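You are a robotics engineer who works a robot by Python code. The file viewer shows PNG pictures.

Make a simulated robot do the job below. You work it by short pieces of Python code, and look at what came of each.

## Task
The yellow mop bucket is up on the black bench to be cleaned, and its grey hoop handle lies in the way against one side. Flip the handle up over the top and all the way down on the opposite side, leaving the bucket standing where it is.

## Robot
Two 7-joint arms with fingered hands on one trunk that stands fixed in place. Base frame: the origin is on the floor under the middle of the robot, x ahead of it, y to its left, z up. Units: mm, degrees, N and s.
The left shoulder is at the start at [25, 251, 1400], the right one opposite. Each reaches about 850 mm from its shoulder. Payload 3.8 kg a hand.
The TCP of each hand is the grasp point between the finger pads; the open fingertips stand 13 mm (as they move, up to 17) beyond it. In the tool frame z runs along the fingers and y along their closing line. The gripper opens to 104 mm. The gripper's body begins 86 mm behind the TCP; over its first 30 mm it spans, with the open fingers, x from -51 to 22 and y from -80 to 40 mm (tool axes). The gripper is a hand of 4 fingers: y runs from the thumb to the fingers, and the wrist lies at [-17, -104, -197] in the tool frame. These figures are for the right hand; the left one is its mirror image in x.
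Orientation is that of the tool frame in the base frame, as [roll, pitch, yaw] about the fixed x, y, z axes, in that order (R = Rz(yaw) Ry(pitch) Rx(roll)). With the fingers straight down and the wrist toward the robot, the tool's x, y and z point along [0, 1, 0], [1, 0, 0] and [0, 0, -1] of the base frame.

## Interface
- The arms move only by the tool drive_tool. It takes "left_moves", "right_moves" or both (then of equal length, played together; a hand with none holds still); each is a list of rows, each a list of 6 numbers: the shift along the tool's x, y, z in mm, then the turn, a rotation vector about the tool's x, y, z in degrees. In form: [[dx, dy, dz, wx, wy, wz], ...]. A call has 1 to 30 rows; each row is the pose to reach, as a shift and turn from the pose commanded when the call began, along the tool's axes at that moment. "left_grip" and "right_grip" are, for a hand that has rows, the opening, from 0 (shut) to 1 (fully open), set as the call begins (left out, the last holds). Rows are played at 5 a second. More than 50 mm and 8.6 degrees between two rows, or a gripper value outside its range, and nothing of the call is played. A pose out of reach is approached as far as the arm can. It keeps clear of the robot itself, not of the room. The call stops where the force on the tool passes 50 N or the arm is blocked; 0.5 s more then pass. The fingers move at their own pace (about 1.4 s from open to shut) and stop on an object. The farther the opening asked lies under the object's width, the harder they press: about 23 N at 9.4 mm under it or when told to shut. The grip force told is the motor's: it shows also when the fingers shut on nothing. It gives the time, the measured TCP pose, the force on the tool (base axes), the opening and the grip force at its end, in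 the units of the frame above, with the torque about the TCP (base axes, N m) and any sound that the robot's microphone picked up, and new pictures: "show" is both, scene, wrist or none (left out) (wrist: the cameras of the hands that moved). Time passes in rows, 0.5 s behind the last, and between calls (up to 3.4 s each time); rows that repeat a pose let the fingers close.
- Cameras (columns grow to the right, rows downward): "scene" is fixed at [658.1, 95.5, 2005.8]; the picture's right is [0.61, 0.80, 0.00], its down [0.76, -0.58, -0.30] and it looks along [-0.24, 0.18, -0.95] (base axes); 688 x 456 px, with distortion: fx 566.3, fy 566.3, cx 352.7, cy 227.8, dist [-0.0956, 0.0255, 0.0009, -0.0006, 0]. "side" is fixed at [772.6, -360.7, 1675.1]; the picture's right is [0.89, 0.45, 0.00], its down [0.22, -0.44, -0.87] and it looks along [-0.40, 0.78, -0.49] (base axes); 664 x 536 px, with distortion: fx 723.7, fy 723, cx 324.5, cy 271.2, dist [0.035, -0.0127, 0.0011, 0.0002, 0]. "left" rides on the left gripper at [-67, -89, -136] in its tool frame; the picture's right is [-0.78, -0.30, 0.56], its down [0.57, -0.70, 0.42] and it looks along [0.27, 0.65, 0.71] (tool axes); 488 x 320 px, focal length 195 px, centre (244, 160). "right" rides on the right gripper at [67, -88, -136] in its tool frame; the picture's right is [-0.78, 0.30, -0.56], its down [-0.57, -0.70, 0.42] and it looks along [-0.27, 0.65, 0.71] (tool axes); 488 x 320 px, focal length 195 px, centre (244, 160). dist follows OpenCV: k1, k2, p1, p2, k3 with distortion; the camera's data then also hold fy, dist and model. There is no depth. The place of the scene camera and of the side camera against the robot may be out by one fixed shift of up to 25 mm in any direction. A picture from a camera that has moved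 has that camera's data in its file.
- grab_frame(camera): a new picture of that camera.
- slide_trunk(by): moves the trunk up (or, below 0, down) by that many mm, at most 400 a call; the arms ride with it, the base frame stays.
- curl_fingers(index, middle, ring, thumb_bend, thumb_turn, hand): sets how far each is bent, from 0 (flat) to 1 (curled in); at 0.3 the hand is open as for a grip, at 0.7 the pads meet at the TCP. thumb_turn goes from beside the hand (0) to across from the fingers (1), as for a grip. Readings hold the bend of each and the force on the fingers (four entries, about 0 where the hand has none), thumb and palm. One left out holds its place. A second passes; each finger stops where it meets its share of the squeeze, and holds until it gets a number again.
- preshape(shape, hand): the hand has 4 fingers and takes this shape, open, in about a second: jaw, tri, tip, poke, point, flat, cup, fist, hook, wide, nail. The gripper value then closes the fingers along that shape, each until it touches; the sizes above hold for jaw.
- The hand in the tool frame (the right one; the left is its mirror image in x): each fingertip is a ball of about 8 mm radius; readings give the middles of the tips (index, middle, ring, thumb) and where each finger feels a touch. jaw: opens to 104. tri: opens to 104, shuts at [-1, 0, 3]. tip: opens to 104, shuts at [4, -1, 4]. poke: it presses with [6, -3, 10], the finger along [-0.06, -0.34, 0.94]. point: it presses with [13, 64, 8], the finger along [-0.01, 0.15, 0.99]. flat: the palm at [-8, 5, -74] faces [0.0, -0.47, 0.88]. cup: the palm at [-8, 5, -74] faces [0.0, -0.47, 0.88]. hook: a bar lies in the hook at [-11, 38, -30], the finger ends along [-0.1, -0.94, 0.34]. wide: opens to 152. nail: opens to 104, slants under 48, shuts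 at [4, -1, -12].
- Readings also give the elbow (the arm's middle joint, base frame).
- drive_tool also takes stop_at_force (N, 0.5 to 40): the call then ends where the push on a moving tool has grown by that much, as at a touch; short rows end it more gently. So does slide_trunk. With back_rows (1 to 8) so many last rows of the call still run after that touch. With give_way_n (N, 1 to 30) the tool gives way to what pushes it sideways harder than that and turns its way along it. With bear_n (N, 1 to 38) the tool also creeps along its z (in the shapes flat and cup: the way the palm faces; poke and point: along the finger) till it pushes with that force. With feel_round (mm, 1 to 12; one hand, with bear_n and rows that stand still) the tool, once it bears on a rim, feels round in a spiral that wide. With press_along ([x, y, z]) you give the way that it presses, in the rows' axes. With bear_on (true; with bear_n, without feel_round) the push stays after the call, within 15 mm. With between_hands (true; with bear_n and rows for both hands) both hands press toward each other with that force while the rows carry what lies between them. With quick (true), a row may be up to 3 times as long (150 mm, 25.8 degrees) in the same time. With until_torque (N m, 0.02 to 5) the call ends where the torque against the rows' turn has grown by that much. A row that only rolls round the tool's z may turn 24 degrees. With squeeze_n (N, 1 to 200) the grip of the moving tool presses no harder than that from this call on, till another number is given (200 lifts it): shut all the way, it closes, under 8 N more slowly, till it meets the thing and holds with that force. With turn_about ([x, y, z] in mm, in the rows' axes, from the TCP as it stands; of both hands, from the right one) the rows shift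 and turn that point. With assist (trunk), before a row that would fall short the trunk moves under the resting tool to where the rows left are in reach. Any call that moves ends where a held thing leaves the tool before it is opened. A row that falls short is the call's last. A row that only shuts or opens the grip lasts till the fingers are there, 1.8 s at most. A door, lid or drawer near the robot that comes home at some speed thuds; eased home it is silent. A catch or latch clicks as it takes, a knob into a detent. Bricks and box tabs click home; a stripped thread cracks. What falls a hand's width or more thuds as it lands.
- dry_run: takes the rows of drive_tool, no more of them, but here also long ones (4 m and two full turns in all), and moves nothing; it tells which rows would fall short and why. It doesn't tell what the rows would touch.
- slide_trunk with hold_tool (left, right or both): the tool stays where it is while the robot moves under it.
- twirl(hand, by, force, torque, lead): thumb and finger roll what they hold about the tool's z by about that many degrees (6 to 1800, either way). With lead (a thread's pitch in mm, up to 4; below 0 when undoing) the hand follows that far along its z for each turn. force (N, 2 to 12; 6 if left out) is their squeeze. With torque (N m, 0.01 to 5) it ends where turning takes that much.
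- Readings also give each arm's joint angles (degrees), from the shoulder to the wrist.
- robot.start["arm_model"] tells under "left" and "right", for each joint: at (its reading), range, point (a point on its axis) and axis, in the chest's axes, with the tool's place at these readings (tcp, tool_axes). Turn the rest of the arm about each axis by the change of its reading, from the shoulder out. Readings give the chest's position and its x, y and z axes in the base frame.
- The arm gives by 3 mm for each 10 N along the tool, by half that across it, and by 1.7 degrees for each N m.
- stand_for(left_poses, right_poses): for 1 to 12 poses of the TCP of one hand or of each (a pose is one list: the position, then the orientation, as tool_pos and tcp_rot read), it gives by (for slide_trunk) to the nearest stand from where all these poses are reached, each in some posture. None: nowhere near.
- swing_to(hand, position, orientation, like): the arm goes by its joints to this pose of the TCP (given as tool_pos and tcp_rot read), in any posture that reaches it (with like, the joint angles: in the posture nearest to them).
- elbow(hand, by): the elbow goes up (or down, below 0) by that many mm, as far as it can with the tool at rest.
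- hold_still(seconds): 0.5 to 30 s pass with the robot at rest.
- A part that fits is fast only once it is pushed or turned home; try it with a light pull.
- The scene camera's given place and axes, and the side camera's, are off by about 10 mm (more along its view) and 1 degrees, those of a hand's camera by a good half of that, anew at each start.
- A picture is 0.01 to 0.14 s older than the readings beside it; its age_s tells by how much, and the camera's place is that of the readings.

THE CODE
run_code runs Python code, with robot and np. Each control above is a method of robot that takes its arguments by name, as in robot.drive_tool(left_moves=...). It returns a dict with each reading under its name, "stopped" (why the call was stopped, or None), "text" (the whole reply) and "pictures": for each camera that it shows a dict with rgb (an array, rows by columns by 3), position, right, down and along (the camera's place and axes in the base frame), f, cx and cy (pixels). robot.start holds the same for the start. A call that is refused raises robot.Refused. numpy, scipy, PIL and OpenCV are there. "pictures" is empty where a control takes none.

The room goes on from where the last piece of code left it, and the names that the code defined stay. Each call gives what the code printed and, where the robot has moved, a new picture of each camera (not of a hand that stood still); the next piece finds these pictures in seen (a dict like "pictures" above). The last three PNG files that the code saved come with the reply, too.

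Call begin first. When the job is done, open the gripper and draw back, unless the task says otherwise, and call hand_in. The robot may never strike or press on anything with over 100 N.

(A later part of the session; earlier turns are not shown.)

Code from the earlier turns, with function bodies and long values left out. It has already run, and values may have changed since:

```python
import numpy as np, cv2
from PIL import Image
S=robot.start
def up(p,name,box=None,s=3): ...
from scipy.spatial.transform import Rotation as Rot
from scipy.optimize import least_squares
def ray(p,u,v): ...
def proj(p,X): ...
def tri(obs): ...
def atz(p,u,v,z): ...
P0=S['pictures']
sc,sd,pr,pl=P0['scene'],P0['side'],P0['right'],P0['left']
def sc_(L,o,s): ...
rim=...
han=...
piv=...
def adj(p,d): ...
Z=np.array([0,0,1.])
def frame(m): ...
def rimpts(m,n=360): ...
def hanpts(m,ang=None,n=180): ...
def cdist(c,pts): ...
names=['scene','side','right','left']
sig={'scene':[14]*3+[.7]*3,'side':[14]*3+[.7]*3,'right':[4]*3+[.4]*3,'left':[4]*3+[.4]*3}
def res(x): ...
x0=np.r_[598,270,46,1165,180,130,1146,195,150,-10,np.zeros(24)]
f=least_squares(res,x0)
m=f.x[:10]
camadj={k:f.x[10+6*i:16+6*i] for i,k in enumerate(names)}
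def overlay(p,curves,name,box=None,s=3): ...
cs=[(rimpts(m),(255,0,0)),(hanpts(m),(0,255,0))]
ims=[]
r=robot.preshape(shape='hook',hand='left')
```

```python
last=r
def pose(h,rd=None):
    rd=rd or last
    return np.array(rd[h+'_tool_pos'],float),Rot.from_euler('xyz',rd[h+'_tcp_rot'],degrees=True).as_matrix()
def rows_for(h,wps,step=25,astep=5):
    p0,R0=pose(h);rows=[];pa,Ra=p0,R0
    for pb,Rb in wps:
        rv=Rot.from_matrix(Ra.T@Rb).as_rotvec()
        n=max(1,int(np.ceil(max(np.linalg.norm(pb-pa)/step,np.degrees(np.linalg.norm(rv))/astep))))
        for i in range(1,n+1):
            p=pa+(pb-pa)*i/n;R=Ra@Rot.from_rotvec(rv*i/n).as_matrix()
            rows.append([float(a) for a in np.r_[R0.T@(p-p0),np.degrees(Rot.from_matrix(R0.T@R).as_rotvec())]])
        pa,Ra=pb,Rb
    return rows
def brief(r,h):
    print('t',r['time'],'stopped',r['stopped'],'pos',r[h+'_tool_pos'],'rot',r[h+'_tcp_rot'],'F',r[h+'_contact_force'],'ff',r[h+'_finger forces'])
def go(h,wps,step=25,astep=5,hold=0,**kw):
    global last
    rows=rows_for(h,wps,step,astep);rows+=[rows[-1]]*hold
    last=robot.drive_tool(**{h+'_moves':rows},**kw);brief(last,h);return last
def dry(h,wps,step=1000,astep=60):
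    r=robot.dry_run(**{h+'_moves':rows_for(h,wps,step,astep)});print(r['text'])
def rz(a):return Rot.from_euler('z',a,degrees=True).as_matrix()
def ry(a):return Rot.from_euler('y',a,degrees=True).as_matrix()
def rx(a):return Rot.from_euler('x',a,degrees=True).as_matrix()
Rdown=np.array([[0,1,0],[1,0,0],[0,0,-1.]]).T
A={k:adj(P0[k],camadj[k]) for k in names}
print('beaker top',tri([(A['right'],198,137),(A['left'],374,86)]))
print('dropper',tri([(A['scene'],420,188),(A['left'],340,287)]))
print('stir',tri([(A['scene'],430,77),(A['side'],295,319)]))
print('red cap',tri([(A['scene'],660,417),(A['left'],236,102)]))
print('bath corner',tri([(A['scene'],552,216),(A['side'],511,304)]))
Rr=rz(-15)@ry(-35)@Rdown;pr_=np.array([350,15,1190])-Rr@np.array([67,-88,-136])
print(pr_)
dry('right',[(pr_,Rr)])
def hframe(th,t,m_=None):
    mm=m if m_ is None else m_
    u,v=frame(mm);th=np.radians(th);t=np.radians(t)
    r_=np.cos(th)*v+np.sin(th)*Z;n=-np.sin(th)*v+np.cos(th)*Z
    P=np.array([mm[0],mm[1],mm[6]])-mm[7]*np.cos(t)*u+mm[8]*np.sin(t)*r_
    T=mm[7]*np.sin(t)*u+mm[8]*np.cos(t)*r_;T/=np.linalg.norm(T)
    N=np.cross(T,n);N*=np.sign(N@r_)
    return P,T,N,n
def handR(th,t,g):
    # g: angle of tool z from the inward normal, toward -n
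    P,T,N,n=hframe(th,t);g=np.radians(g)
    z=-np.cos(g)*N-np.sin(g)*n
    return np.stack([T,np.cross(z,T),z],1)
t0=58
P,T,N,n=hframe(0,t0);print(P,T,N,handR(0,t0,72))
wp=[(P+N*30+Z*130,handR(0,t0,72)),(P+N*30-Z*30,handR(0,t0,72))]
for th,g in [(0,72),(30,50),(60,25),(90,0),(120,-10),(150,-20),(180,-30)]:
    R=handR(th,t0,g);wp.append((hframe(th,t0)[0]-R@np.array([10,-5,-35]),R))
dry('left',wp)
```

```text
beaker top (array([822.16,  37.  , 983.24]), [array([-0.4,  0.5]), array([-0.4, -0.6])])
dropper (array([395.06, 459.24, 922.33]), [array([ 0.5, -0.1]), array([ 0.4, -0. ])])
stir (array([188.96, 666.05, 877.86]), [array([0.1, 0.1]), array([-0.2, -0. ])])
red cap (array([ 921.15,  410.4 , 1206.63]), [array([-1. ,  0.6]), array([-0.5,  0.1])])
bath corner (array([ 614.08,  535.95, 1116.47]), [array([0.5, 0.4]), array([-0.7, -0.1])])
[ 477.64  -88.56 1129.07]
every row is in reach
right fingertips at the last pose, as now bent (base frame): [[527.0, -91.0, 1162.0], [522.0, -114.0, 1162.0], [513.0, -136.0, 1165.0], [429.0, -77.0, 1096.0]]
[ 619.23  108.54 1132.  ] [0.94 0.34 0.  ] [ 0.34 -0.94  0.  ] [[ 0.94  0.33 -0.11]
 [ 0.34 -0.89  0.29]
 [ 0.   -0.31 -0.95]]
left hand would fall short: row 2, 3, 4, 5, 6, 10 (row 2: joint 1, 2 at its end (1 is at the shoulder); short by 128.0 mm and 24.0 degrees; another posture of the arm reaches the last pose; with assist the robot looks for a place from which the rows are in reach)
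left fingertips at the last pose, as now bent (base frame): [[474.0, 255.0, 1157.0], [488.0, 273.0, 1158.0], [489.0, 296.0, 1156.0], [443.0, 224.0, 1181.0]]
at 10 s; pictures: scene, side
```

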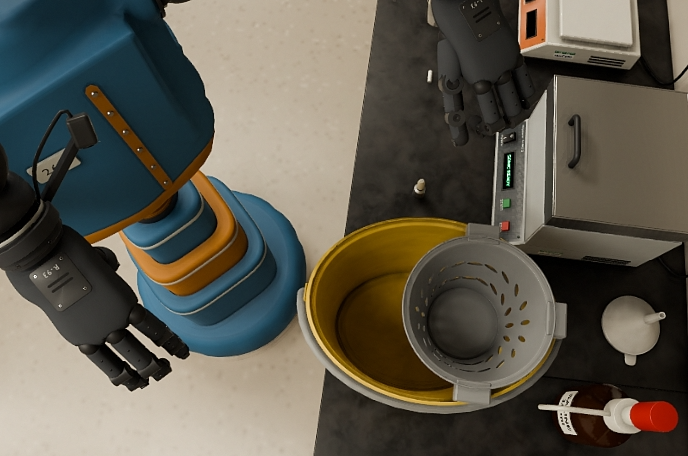

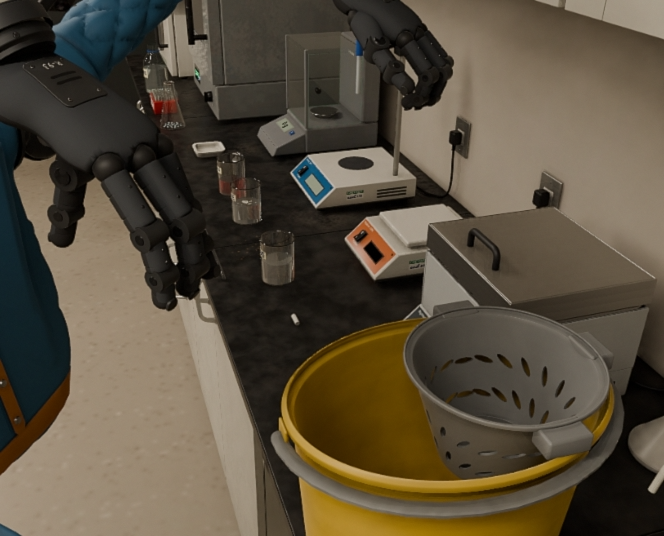

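```python
AM=S['arm_model']
def fk(h,q,rd=None,joints=False):
    rd=rd or last
    a=AM[h];R=np.eye(3);p=np.zeros(3);pts=[]
    for i in range(7):
        ax=np.array(a['axis'][i]);pt=np.array(a['point'][i]);pts.append(R@pt+p)
        Ri=Rot.from_rotvec(ax/np.linalg.norm(ax)*np.radians(q[i]-a['at'][i])).as_matrix()
        p=p+R@(pt-Ri@pt);R=R@Ri
    Cx=np.array(rd['chest axes']).T;c=np.array(rd['chest position'])
    if joints:return np.array([c+Cx@x for x in pts])
    return c+Cx@(R@np.array(a['tcp'])+p),Cx@R@np.array(a['tool_axes']).T
print(fk('left',last['left_joint angles']))
def ik(h,p,R,q0,w=0.02,rd=None):
    rg=np.array(AM[h]['range']);mid=rg.mean(1);half=(rg[:,1]-rg[:,0])/2
    def f(q):
        a,B=fk(h,q,rd);return np.r_[a-p,np.degrees(Rot.from_matrix(B.T@R).as_rotvec())*3,w*(q-q0),2*((q-mid)/half)**4]
    s=least_squares(f,np.clip(q0,rg[:,0]+1,rg[:,1]-1),bounds=(rg[:,0],rg[:,1]),max_nfev=60)
    return s.x,np.linalg.norm(s.fun[:6])
rng=np.random.default_rng(0);sols=[]
rg=np.array(AM['left']['range'])
for k in range(14):
    q,e=ik('left',*wp[1],rng.uniform(rg[:,0],rg[:,1]),w=0.0)
    if e<3 and not any(np.abs(q-s).max()<10 for s in sols):sols.append(q)
    print(np.round(q),round(e,1))
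for q in sols:
    print('---')
    for w_ in wp:
        q,e=ik('left',*w_,q);print(np.round(q),round(e,1),np.round(fk('left',q,joints=True)[3]))
```

```text
(array([ 443.62,  385.94, 1431.26]), array([[-0.,  1.,  0.],
       [ 1.,  0., -0.],
       [-0.,  0., -1.]]))
[ 83.  -5. -84.  13. -83.  72. 125.] 1.2
[ 84. -17.  96.  12. -78. -74. -68.] 1.2
[ 83. -17.  92.  12. -75. -74. -68.] 1.2
[-66. 147.  45.  94. -66.  18. 156.] 130.2
[ 83.  -5. -84.  13. -83.  72. 125.] 1.2
[ 102.   12. -129.   74.  -90.   33. -172.] 72.1
[ 102.   12. -129.   74.  -90.   33. -172.] 72.1
[ 102.   12. -129.   74.  -90.   33. -172.] 72.1
[ 77. -12.  -1.  12.  14. -79. -60.] 1.2
[ 81.  -6. -71.  13.  84. -73. -55.] 1.3
[ 81.  -6. -74.  13.  87. -73. -54.] 1.3
[170. 147. 147. 129. 163.  32. 172.] 302.0
[-66. 147.  45.  94. -66.  18. 156.] 130.2
[170. 147. 147. 129. 163.  32. 172.] 302.0
---
[ 98.  -6. -83.  13. -80.  86. 129.] 1.4 [ 341.  189. 1442.]
[ 83.  -5. -85.  13. -82.  72. 125.] 1.2 [ 341.  190. 1358.]
[ 82.  11. -88.  43. -84.  69. 139.] 0.0 [ 344.  284. 1351.]
[ 83.  25. -83.  72. -99.  65. 157.] 0.0 [ 328.  361. 1365.]
[  69.   32.  -58.   94. -124.   78.  168.] 0.0 [ 297.  400. 1308.]
[  48.   30.  -31.  113. -143.   93.  169.] 0.0 [ 254.  396. 1224.]
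[  20.   17.   -0.  129. -149.   83.  155.] 0.0 [ 153.  345. 1118.]
[  -1.    5.   17.  130. -133.   60.  138.] 0.0 [  47.  285. 1079.]
[-11.   1.  20. 115. -92.  38. 105.] 0.0 [ -11.  268. 1079.]
---
[ 99. -17.  93.  12. -75. -88. -63.] 1.4 [ 339.  182. 1442.]
[ 83. -17.  89.  12. -72. -75. -68.] 1.2 [ 339.  182. 1359.]
[  99.  -23.  141.   43. -112.  -63.  -86.] 0.2 [ 330.  141. 1419.]
[ 111.  -23.  147.   59. -106.  -59.  -99.] 25.8 [ 318.  138. 1483.]
[ 123.  -23.  147.   80.  -92.  -59. -117.] 49.2 [ 296.  138. 1539.]
[ 131.  -23.  147.  104.  -73.  -60. -137.] 51.9 [ 272.  138. 1578.]
[ 128.  -23.  147.  126.  -42.  -78. -161.] 19.7 [ 281.  138. 1565.]
[ 110.  -18.  147.  130.  -21. -107. -163.] 0.1 [ 326.  163. 1482.]
[  90.  -23.  143.  119.    6. -115. -140.] 31.3 [ 329.  140. 1373.]
---
[ 92. -11.  -9.  13.  26. -93. -55.] 1.4 [ 340.  184. 1438.]
[ 77. -10. -19.  13.  32. -78. -58.] 1.2 [ 339.  185. 1354.]
[ 65.   2. -34.  43.  46. -88. -48.] 0.0 [ 328.  245. 1284.]
[ 63.  15. -43.  72.  52. -86. -33.] 0.0 [ 315.  315. 1271.]
[ 63.  29. -49.  94.  51. -83. -15.] 0.0 [ 295.  385. 1283.]
[ 61.  42. -51. 113.  47. -81.   2.] 0.0 [ 256.  449. 1292.]
[ 39.  60. -41. 129.  35. -56.  18.] 0.0 [ 155.  519. 1275.]
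[ -4.  53. -10. 130.  17. -28.  22.] 0.0 [  39.  504. 1200.]
[-15.  37.  -5. 115.  15.   6.  19.] 0.0 [ -18.  441. 1143.]
---
[ 96.  -6. -71.  13.  88. -87. -51.] 1.4 [ 341.  189. 1440.]
[ 81.  -6. -73.  13.  86. -73. -54.] 1.3 [ 341.  190. 1357.]
[ 78.  11. -76.  43.  85. -74. -41.] 0.0 [ 341.  281. 1334.]
[ 80.  25. -76.  72.  76. -68. -24.] 0.0 [ 326.  358. 1348.]
[ 81.  36. -75.  94.  64. -68.  -6.] 0.0 [ 299.  418. 1360.]
[ 79.  49. -74. 113.  54. -69.  12.] 0.0 [ 257.  472. 1360.]
[ 62.  67. -69. 129.  31. -48.  32.] 0.0 [ 163.  536. 1338.]
[ 28.  76. -54. 130. -25. -30.  81.] 0.0 [  88.  556. 1316.]
[ 19.  69. -63. 115. -86. -43. 141.] 0.1 [  83.  542. 1273.]
at 10 s; pictures: none, as the robot has not moved
```

```python
up(pl,'a.png',(0,0,260,320),3.5)
# bench front edge
e1=atz(A['scene'],376,10,875);e2=atz(A['scene'],314,450,875);print(e1,e2)
ed=(e1-e2)/np.linalg.norm(e1-e2);en=np.array([ed[1],-ed[0],0]);print(ed,en,'bucket depth',(np.array([m[0],m[1],875])-e2)@en)
for px in [(535,0),(600,20),(664,38)]:
    print([ (z,np.round((atz(A['side'],*px,z)-e2)@en)) for z in (1400,1450,1500,1550)])
t0=52
P,T,N,n=hframe(0,t0);Rs=handR(0,t0,72);ph=P+Z*150-N*30-T*40
qh,e=ik('left',ph,Rs,np.array([96,0,-72,35,88,-87,-45.]));print(ph,qh,e)
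q0=np.array(last['left_joint angles'])
for s in np.linspace(0,1,9):
    q=q0+(qh-q0)*s;a,B=fk('left',q);J=fk('left',q,joints=True);print(np.round(a),np.round((a-e2)@en),np.round(J[3]),np.round(J[5]))
go('right',[(pr_+np.array([-40,-30,150]),Rr),(pr_,Rr)],step=25,astep=4)
```

```text
[-34.94 685.76 875.  ] [668.17 -16.39 875.  ]
[-0.71  0.71  0.  ] [0.71 0.71 0.  ] bucket depth 161.20222140064558
[(1400, np.float64(757.0)), (1450, np.float64(586.0)), (1500, np.float64(415.0)), (1550, np.float64(244.0))]
[(1400, np.float64(760.0)), (1450, np.float64(588.0)), (1500, np.float64(417.0)), (1550, np.float64(245.0))]
[(1400, np.float64(770.0)), (1450, np.float64(597.0)), (1500, np.float64(423.0)), (1550, np.float64(250.0))]
[ 554.41  121.45 1282.  ] [ 95.8   22.26 -79.43  66.34  98.91 -86.89 -29.83] 0.00792564353084077
[ 444.  386. 1431.] 126.0 [  77.  529. 1555.] [ 339.  403. 1628.]
[ 430.  466. 1404.] 173.0 [  48.  558. 1496.] [ 323.  500. 1597.]
[ 428.  500. 1350.] 195.0 [  48.  571. 1430.] [ 326.  563. 1539.]
[ 445.  483. 1292.] 196.0 [  77.  568. 1370.] [ 357.  581. 1472.]
[ 477.  425. 1248.] 177.0 [ 129.  548. 1328.] [ 413.  551. 1421.]
[ 510.  342. 1229.] 141.0 [ 193.  513. 1315.] [ 478.  481. 1400.]
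[ 533.  253. 1232.] 95.0 [ 257.  465. 1331.] [ 532.  383. 1414.]
[ 546.  176. 1251.] 50.0 [ 306.  408. 1373.] [ 561.  272. 1452.]
[ 554.  121. 1282.] 17.0 [ 333.  345. 1433.] [ 561.  163. 1501.]
t 14.1 stopped None pos [476.2, -88.8, 1131.6] rot [144.9, 0.2, 75.1] F [0.8, 0.4, 0.7] ff [0.0, 0.0, 0.1, 0.0, 0.0, 0.1]
at 14 s; pictures: scene, right, side, a.png
```

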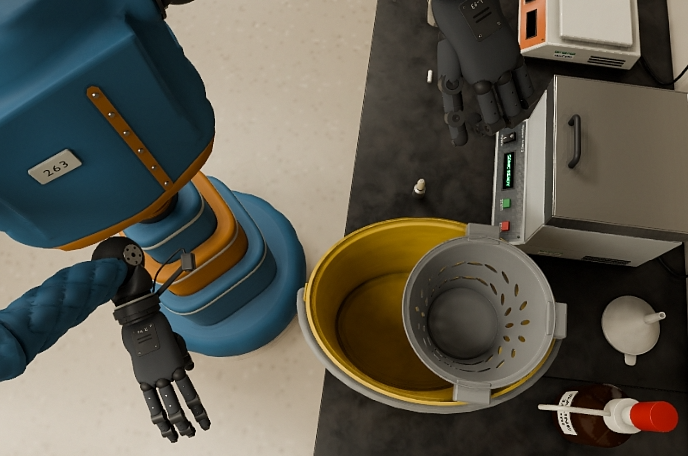

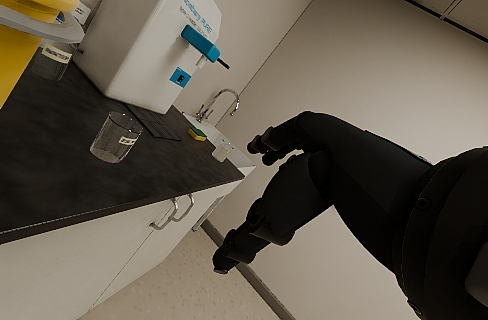

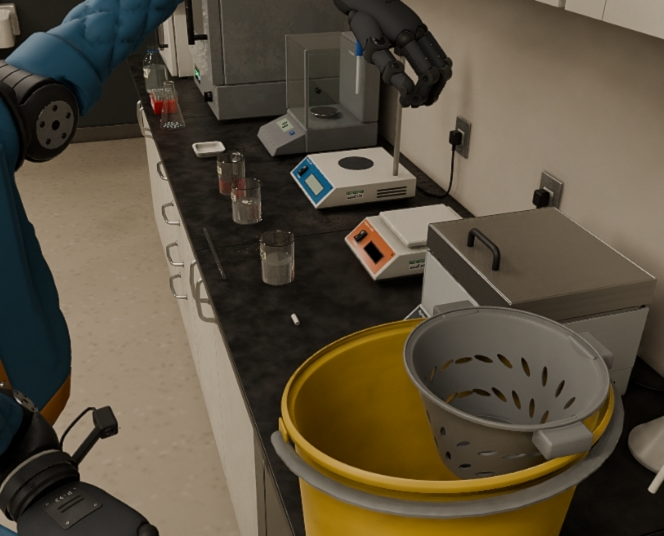

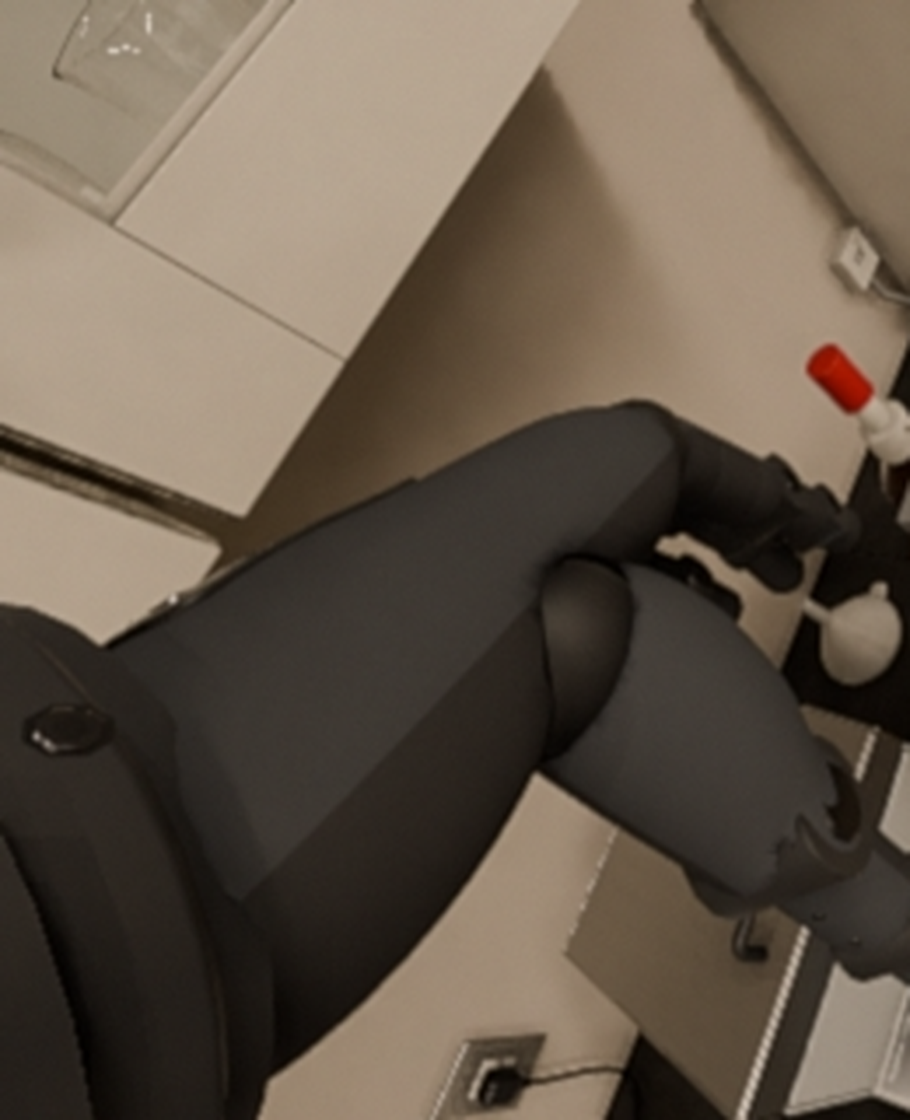

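```python
for px in [(165,0),(98,103),(70,148)]:
    print([ (z,np.round((atz(A['left'],*px,z)-e2)@en)) for z in (1400,1450,1500,1550)])
ph=np.array([520,150,1320.])
qh,e=ik('left',ph,Rs,np.array([90,25,-72,66,92,-87,-30.]));print(qh,e)
last=robot.swing_to(hand='left',position=ph.tolist(),orientation=Rot.from_matrix(Rs).as_euler('xyz',degrees=True).tolist(),like=qh.tolist())
print(last['text'])
robot.preshape(shape='jaw',hand='left')
robot.curl_fingers(index=0.81,middle=0.79,ring=0.78,thumb_bend=0.05,thumb_turn=1.0,hand='left')
last=robot.hold_still(seconds=2.5);print(last['left_fingertips'],last['left_bend'])
```

```text
[(1400, np.float64(1337.0)), (1450, np.float64(922.0)), (1500, np.float64(506.0)), (1550, np.float64(91.0))]
[(1400, np.float64(1298.0)), (1450, np.float64(895.0)), (1500, np.float64(492.0)), (1550, np.float64(89.0))]
[(1400, np.float64(1253.0)), (1450, np.float64(864.0)), (1500, np.float64(475.0)), (1550, np.float64(87.0))]
[100.64  29.53 -80.25  76.21 103.61 -89.15 -25.83] 0.007400526035153674
time: 19.1
left_tool_pos: [520.0, 150.4, 1320.2]
left_tcp_rot: [-161.9, 0.0, 14.9]
left_contact_force: [1.0, 0.3, 0.9]
left_wrist_torque: [-0.02, -0.01, -0.02]
left_width: 39.8
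left_grip_force: 0.2
left_shape: hook
left_bend: [0.59, 0.53, 0.58, 0.76, 0.13]
left_finger forces: [0.0, 0.1, 0.0, 0.0, 0.0, 0.0]
left_fingertips: [[-9.8, 34.4, -16.1], [11.2, 37.5, -9.8], [33.2, 32.6, -14.8], [-49.2, 48.3, -41.7]]
left_joint angles: [102.4, 30.2, -82.6, 77.6, 105.4, -87.8, -25.2]
left_elbow: [309.4, 387.9, 1460.8]
right_tool_pos: [476.6, -90.2, 1130.5]
right_tcp_rot: [144.9, -0.2, 75.0]
right_contact_force: [-0.8, -0.5, -0.1]
right_wrist_torque: [-0.03, -0.02, -0.01]
right_width: 103.6
right_grip_force: 0.1
right_shape: jaw
right_bend: [0.3, 0.3, 0.3, 0.3, 0.98]
right_finger forces: [0.1, 0.0, 0.0, 0.1, 0.0, 0.0]
right_fingertips: [[11.9, 59.3, 2.8], [-11.4, 60.0, 3.6], [-34.6, 59.7, 0.7], [0.4, -59.8, 0.7]]
right_joint angles: [101.5, 5.8, -134.1, 120.8, -152.3, 105.0, -35.1]
right_elbow: [346.6, -264.5, 1438.2]
trunk travel left (down, up): [-550.0, 206.0]
chest position: [8.6, -0.4, 1398.2]
chest axes: [[0.9999, 0.0, -0.0158], [0.0, 1.0, -0.0005], [0.0158, 0.0005, 0.9999]]
[[-5.9, -11.1, -16.7], [10.6, -6.5, -13.6], [28.7, -8.5, -14.2], [-2.4, -75.6, -6.3]] [0.81, 0.79, 0.78, 0.04, 0.95]
at 24 s; pictures: scene, left, side
```

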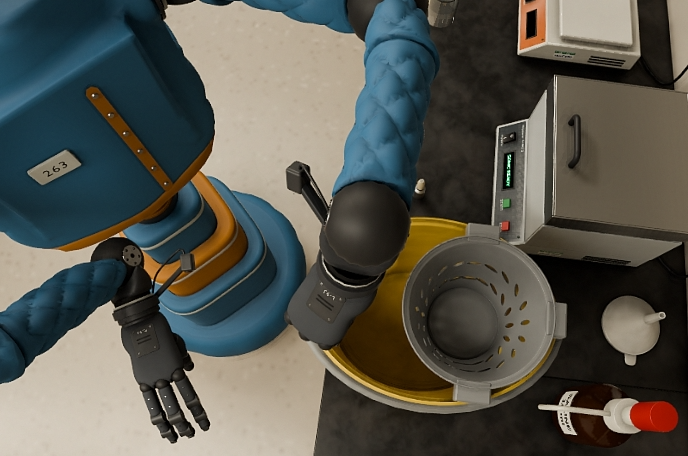

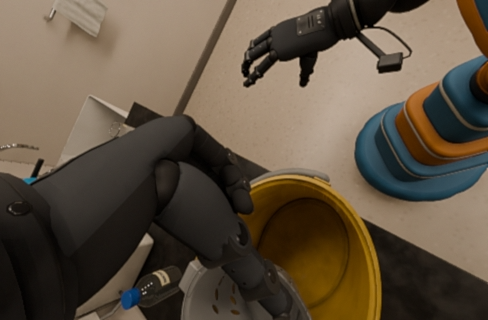

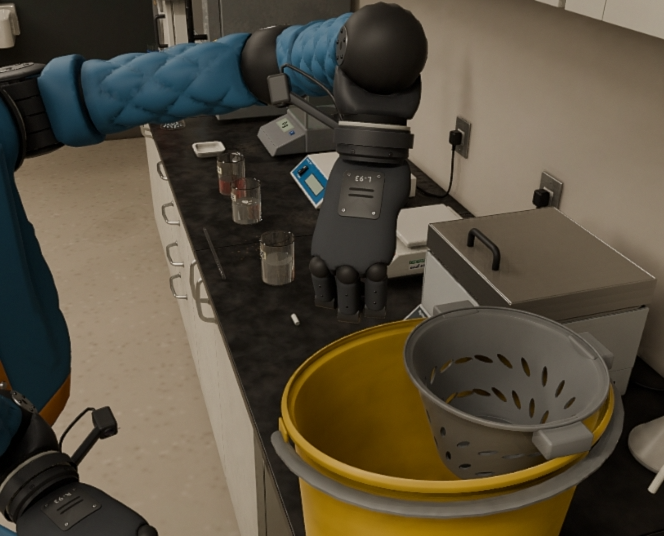

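```python
log=[]
def snap(cams=('scene','side','left','right')):
    d={}
    for c in cams:
        g=robot.grab_frame(camera=c);d[c]=g['pictures'][c]
    log.append((d,last));return d
snap()
Rr=rz(10)@ry(-40)@Rdown;pr_=np.array([320,20,1165])-Rr@np.array([67,-88,-136]);print(pr_)
go('right',[(pr_,Rr)],step=20,astep=4,hold=2)
tipL=np.array([10.6,-6.5,-13.6])
def tcp_for(pt,R,tip=None):return pt-R@(tipL if tip is None else tip)
go('left',[(tcp_for(P+N*35+Z*85,Rs),Rs)],step=15,hold=2)
d=snap()
print(last['left_joint angles'])
cs=[(rimpts(m),(255,0,0)),(hanpts(m),(0,255,0))]
def tips(h,rd=None):
    rd=rd or last;p,R=pose(h,rd);return p+np.array(rd[h+'_fingertips'])@R.T
overlay(d['right'],cs+[(tips('left'),(0,255,255))],'a.png',(0,0,300,240),4)
overlay(d['left'],cs+[(tips('left'),(0,255,255))],'b.png',(180,100,460,320),4)
```

```text
[ 484.11  -19.1  1117.38]
t 26.3 stopped None pos [481.0, -30.8, 1120.2] rot [141.3, 0.0, 94.8] F [-0.3, 0.4, 0.4] ff [0.0, 0.1, 0.0, 0.0, 0.1, 0.1]
t 29.4 stopped None pos [600.8, 62.2, 1199.6] rot [-161.9, 0.0, 14.9] F [-0.1, 0.0, -0.6] ff [0.0, 0.1, 0.0, 0.0, 0.0, 0.0]
[90.8, 7.0, -84.5, 44.5, 97.7, -78.8, -38.5]
at 29 s; pictures: scene, right, left, side, a.png, b.png
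```

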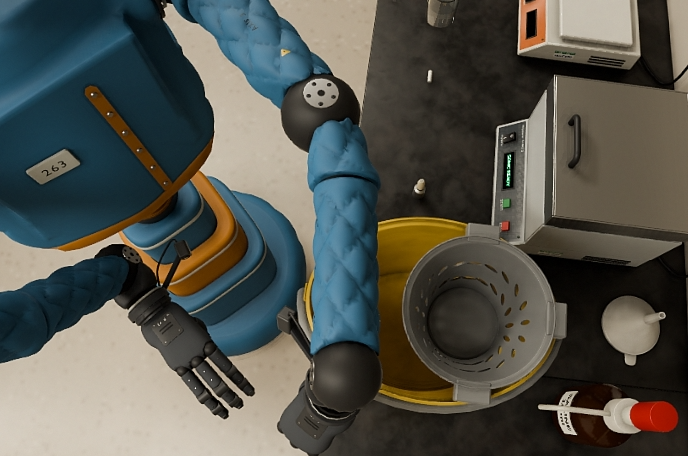

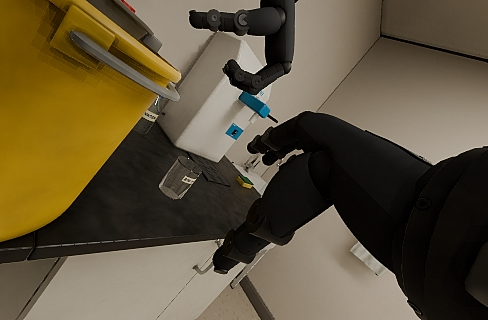

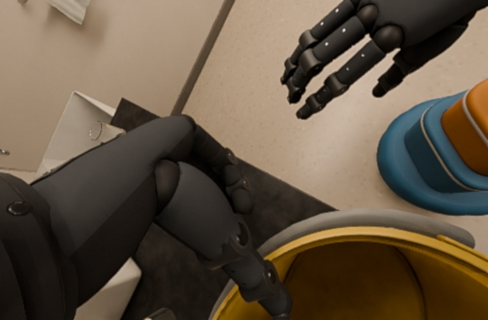

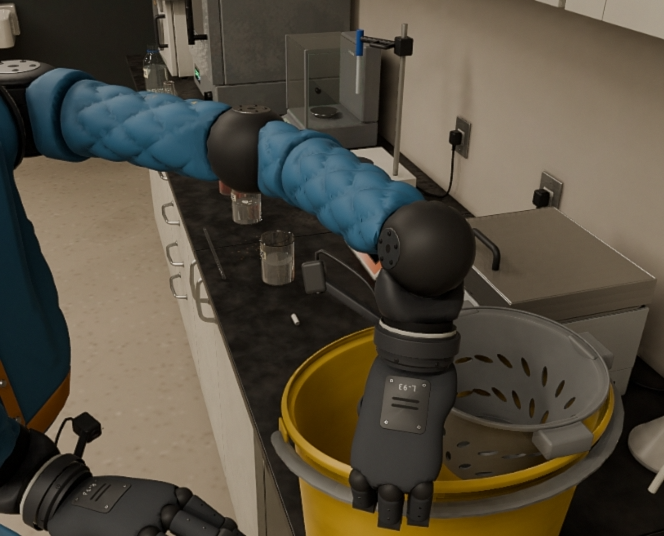

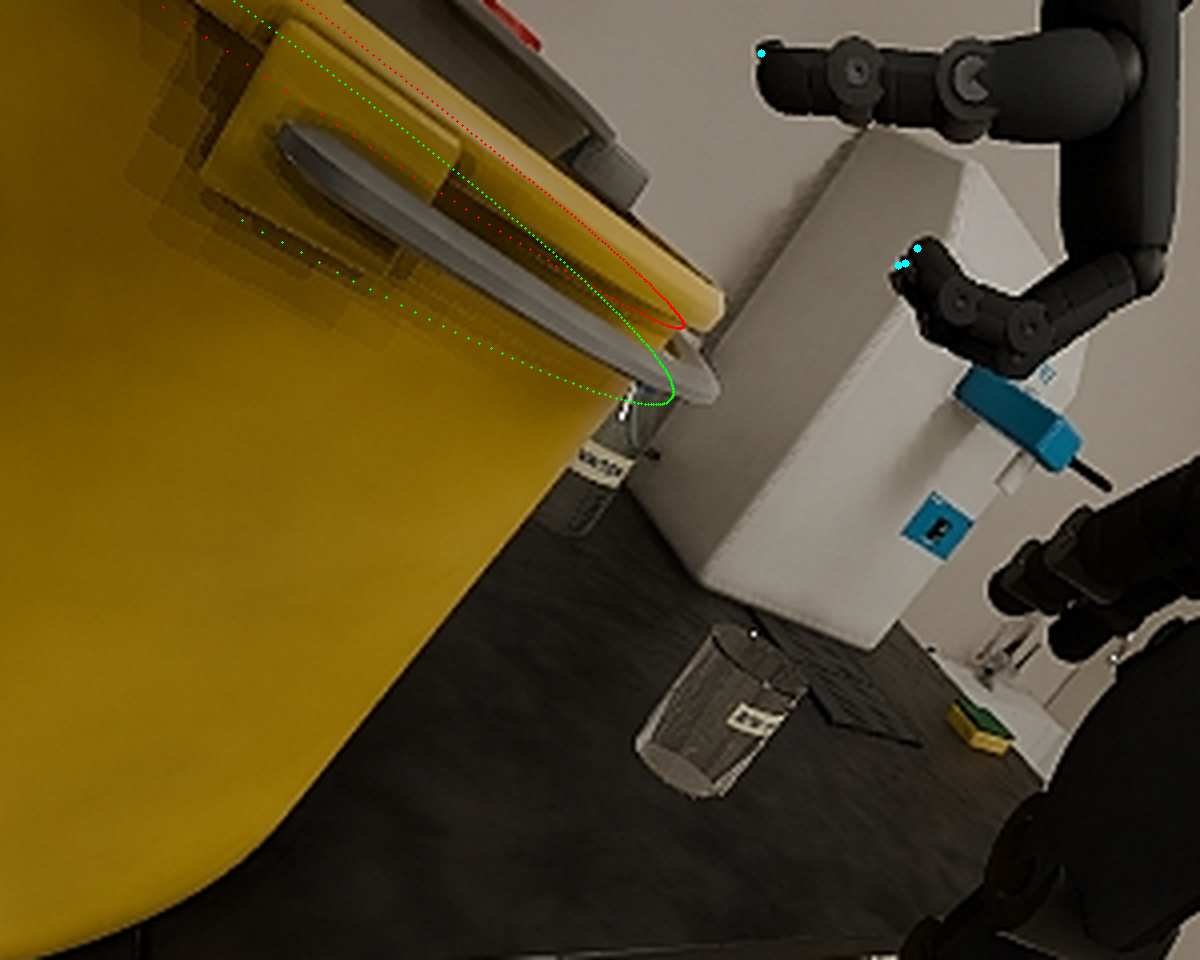

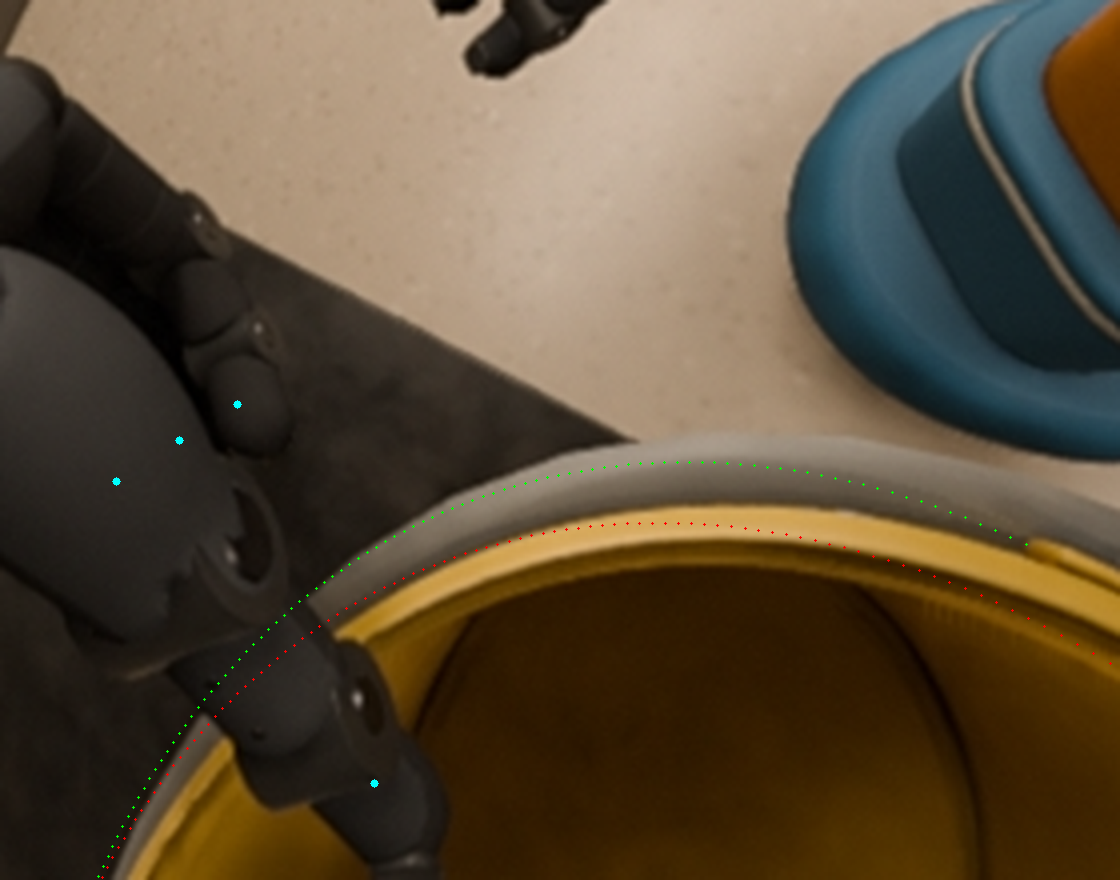

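```python
up(log[1][0]['left'],'a.png',(200,180,488,320),5)
up(log[0][0]['left'],'b.png',(170,150,410,320),5.5)
up(log[1][0]['right'],'c.png',(40,0,260,130),6.5)
```

```text
at 29 s; pictures: a.png, b.png, c.png
```

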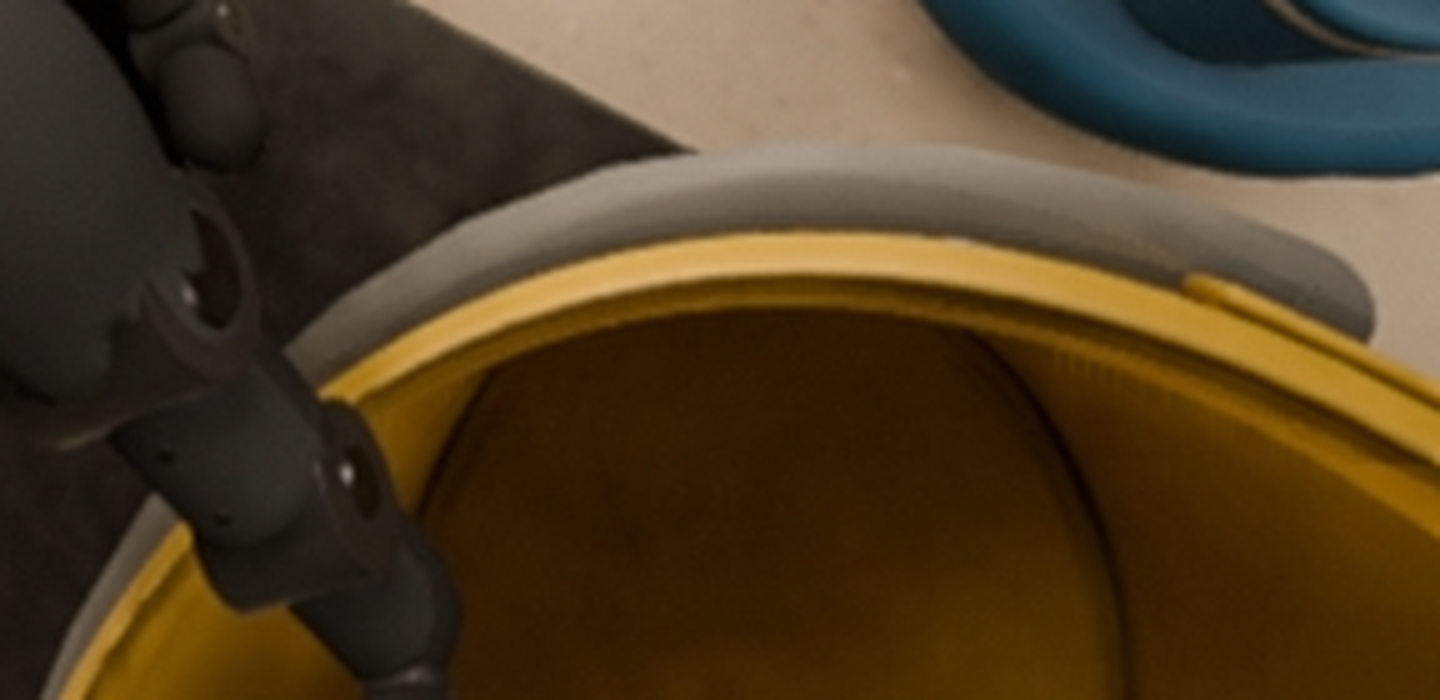

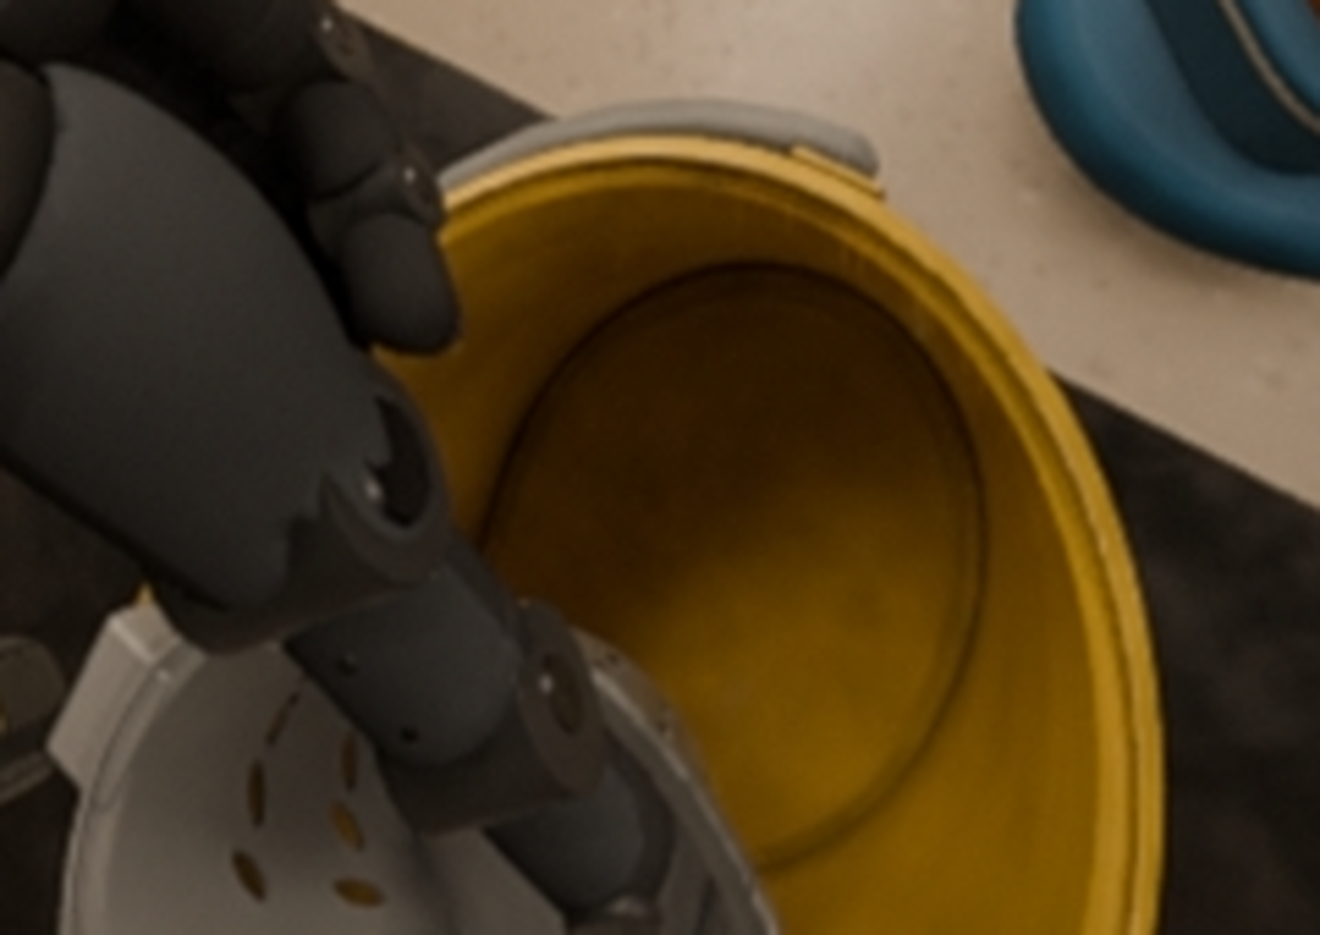

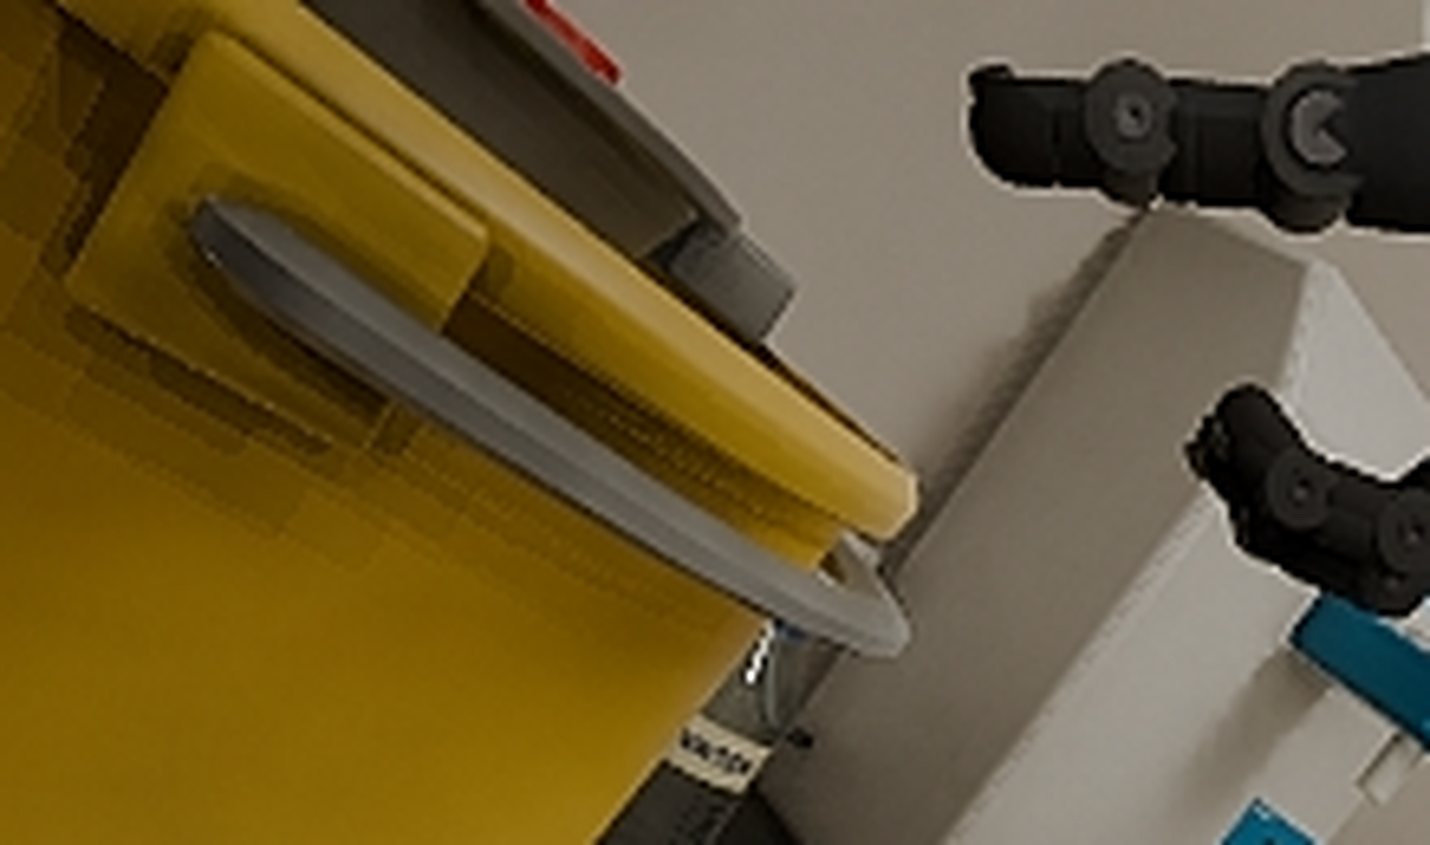

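```python
def adjc(p,d):
    B=np.stack([p['right'],p['down'],p['along']],1);q=dict(p);B2=B@Rot.from_rotvec(np.radians(d[3:6])).as_matrix()
    q['position']=p['position']+B@d[:3];q['right'],q['down'],q['along']=B2.T;return q
views=[dict(cam=k,p=P0[k],rim=rim[k],han=han[k],piv=piv[k][0]) for k in names]
views.append(dict(cam='left',p=log[1][0]['left'],rim=sc_([(75,690),(160,570),(360,390),(500,312),(650,268),(800,255),(950,262),(1100,292),(1250,345),(1400,420)],(200,180),5),han=sc_([(500,255),(650,203),(800,188),(950,192),(1100,222),(1250,272)],(200,180),5),piv=sc_([(1345,315)],(200,180),5)[0]))
views.append(dict(cam='left',p=log[0][0]['left'],rim=sc_([(460,205),(560,163),(670,148),(780,165),(880,215),(980,310),(1060,430),(1120,570),(1148,720),(1148,900)],(170,150),5.5),han=sc_([(560,138),(670,118),(780,125)],(170,150),5.5),piv=sc_([(860,158)],(170,150),5.5)[0]))
views.append(dict(cam='right',p=log[1][0]['right'],rim=sc_([(250,10),(400,120),(550,245),(700,362),(800,442),(885,500)],(40,0),6.5),han=sc_([(350,325),(500,428),(650,523),(800,608),(880,628),(860,570)],(40,0),6.5),piv=sc_([(235,235)],(40,0),6.5)[0]))
tl=tips('left',log[1][1]);tr=tips('right',log[1][1])
pts=[('right',log[1][0]['right'],tl[0],sc_([(1248,420)],(40,0),6.5)[0],1.5),('left',log[1][0]['left'],tl[0],sc_([(210,105)],(200,180),5)[0],3),('left',log[1][0]['left'],tr[0],np.array([304,113.]),1.5)]
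def res2(x):
    m=x[:10];r=[];D={k:x[10+6*i:16+6*i] for i,k in enumerate(names)}
    for w in views:
        p=adjc(w['p'],D[w['cam']])
        if len(w.get('rim',[])): r+=list(cdist(proj(p,rimpts(m)),w['rim'])/.8)
        r+=list(cdist(proj(p,hanpts(m)),w['han'])/.9)+list((proj(p,hanpts(m)[0])[0]-w['piv'])/1.2)
    for c,p,X,uv,s in pts:r+=list((proj(adjc(p,D[c]),X)[0]-uv)/s)
    for k in names:r+=list(D[k]/np.array(sig[k]))
    return np.array(r)
f=least_squares(res2,np.r_[m,np.zeros(24)]);m=f.x[:10];print(np.round(m,1),f.cost);print(np.round(f.x[10:].reshape(4,6),1))
print('sd',np.round(np.sqrt(np.diag(np.linalg.inv(f.jac.T@f.jac)))[:10],1))
D={k:f.x[10+6*i:16+6*i] for i,k in enumerate(names)}
def cam(d,k):return adjc(d[k],D[k])
cs=[(rimpts(m),(255,0,0)),(hanpts(m),(0,255,0))]
overlay(cam(d,'right'),cs+[(tips('left'),(0,255,255))],'a.png',(0,0,300,200),4)
overlay(cam(d,'left'),cs+[(tips('left'),(0,255,255)),(tips('right'),(0,255,255))],'b.png',(180,60,488,320),4)
print(hframe(m[9],t0))
```

```text
[ 596.9  268.9   43.9 1160.2  185.1  136.7 1141.9  197.1  144.4   -1.8] 101.44194137296384
[[ -9.4  -6.9  16.4   0.1  -0.2   1. ]
 [-14.6  -5.3  11.1  -0.7   0.5  -0.3]
 [ -1.    5.3 -11.7   0.7  -0.2  -1.1]
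 [ -1.5  -0.6   4.8   0.   -0.1   0.1]]
sd [1.1 1.  0.2 1.3 1.  0.5 1.4 1.  0.7 0.4]
(array([ 588.31,  102.74, 1138.21]), array([ 0.97,  0.24, -0.02]), array([ 0.24, -0.97, -0.03]), array([ 0.02, -0.02,  1.  ]))
at 29 s; pictures: a.png, b.png
```

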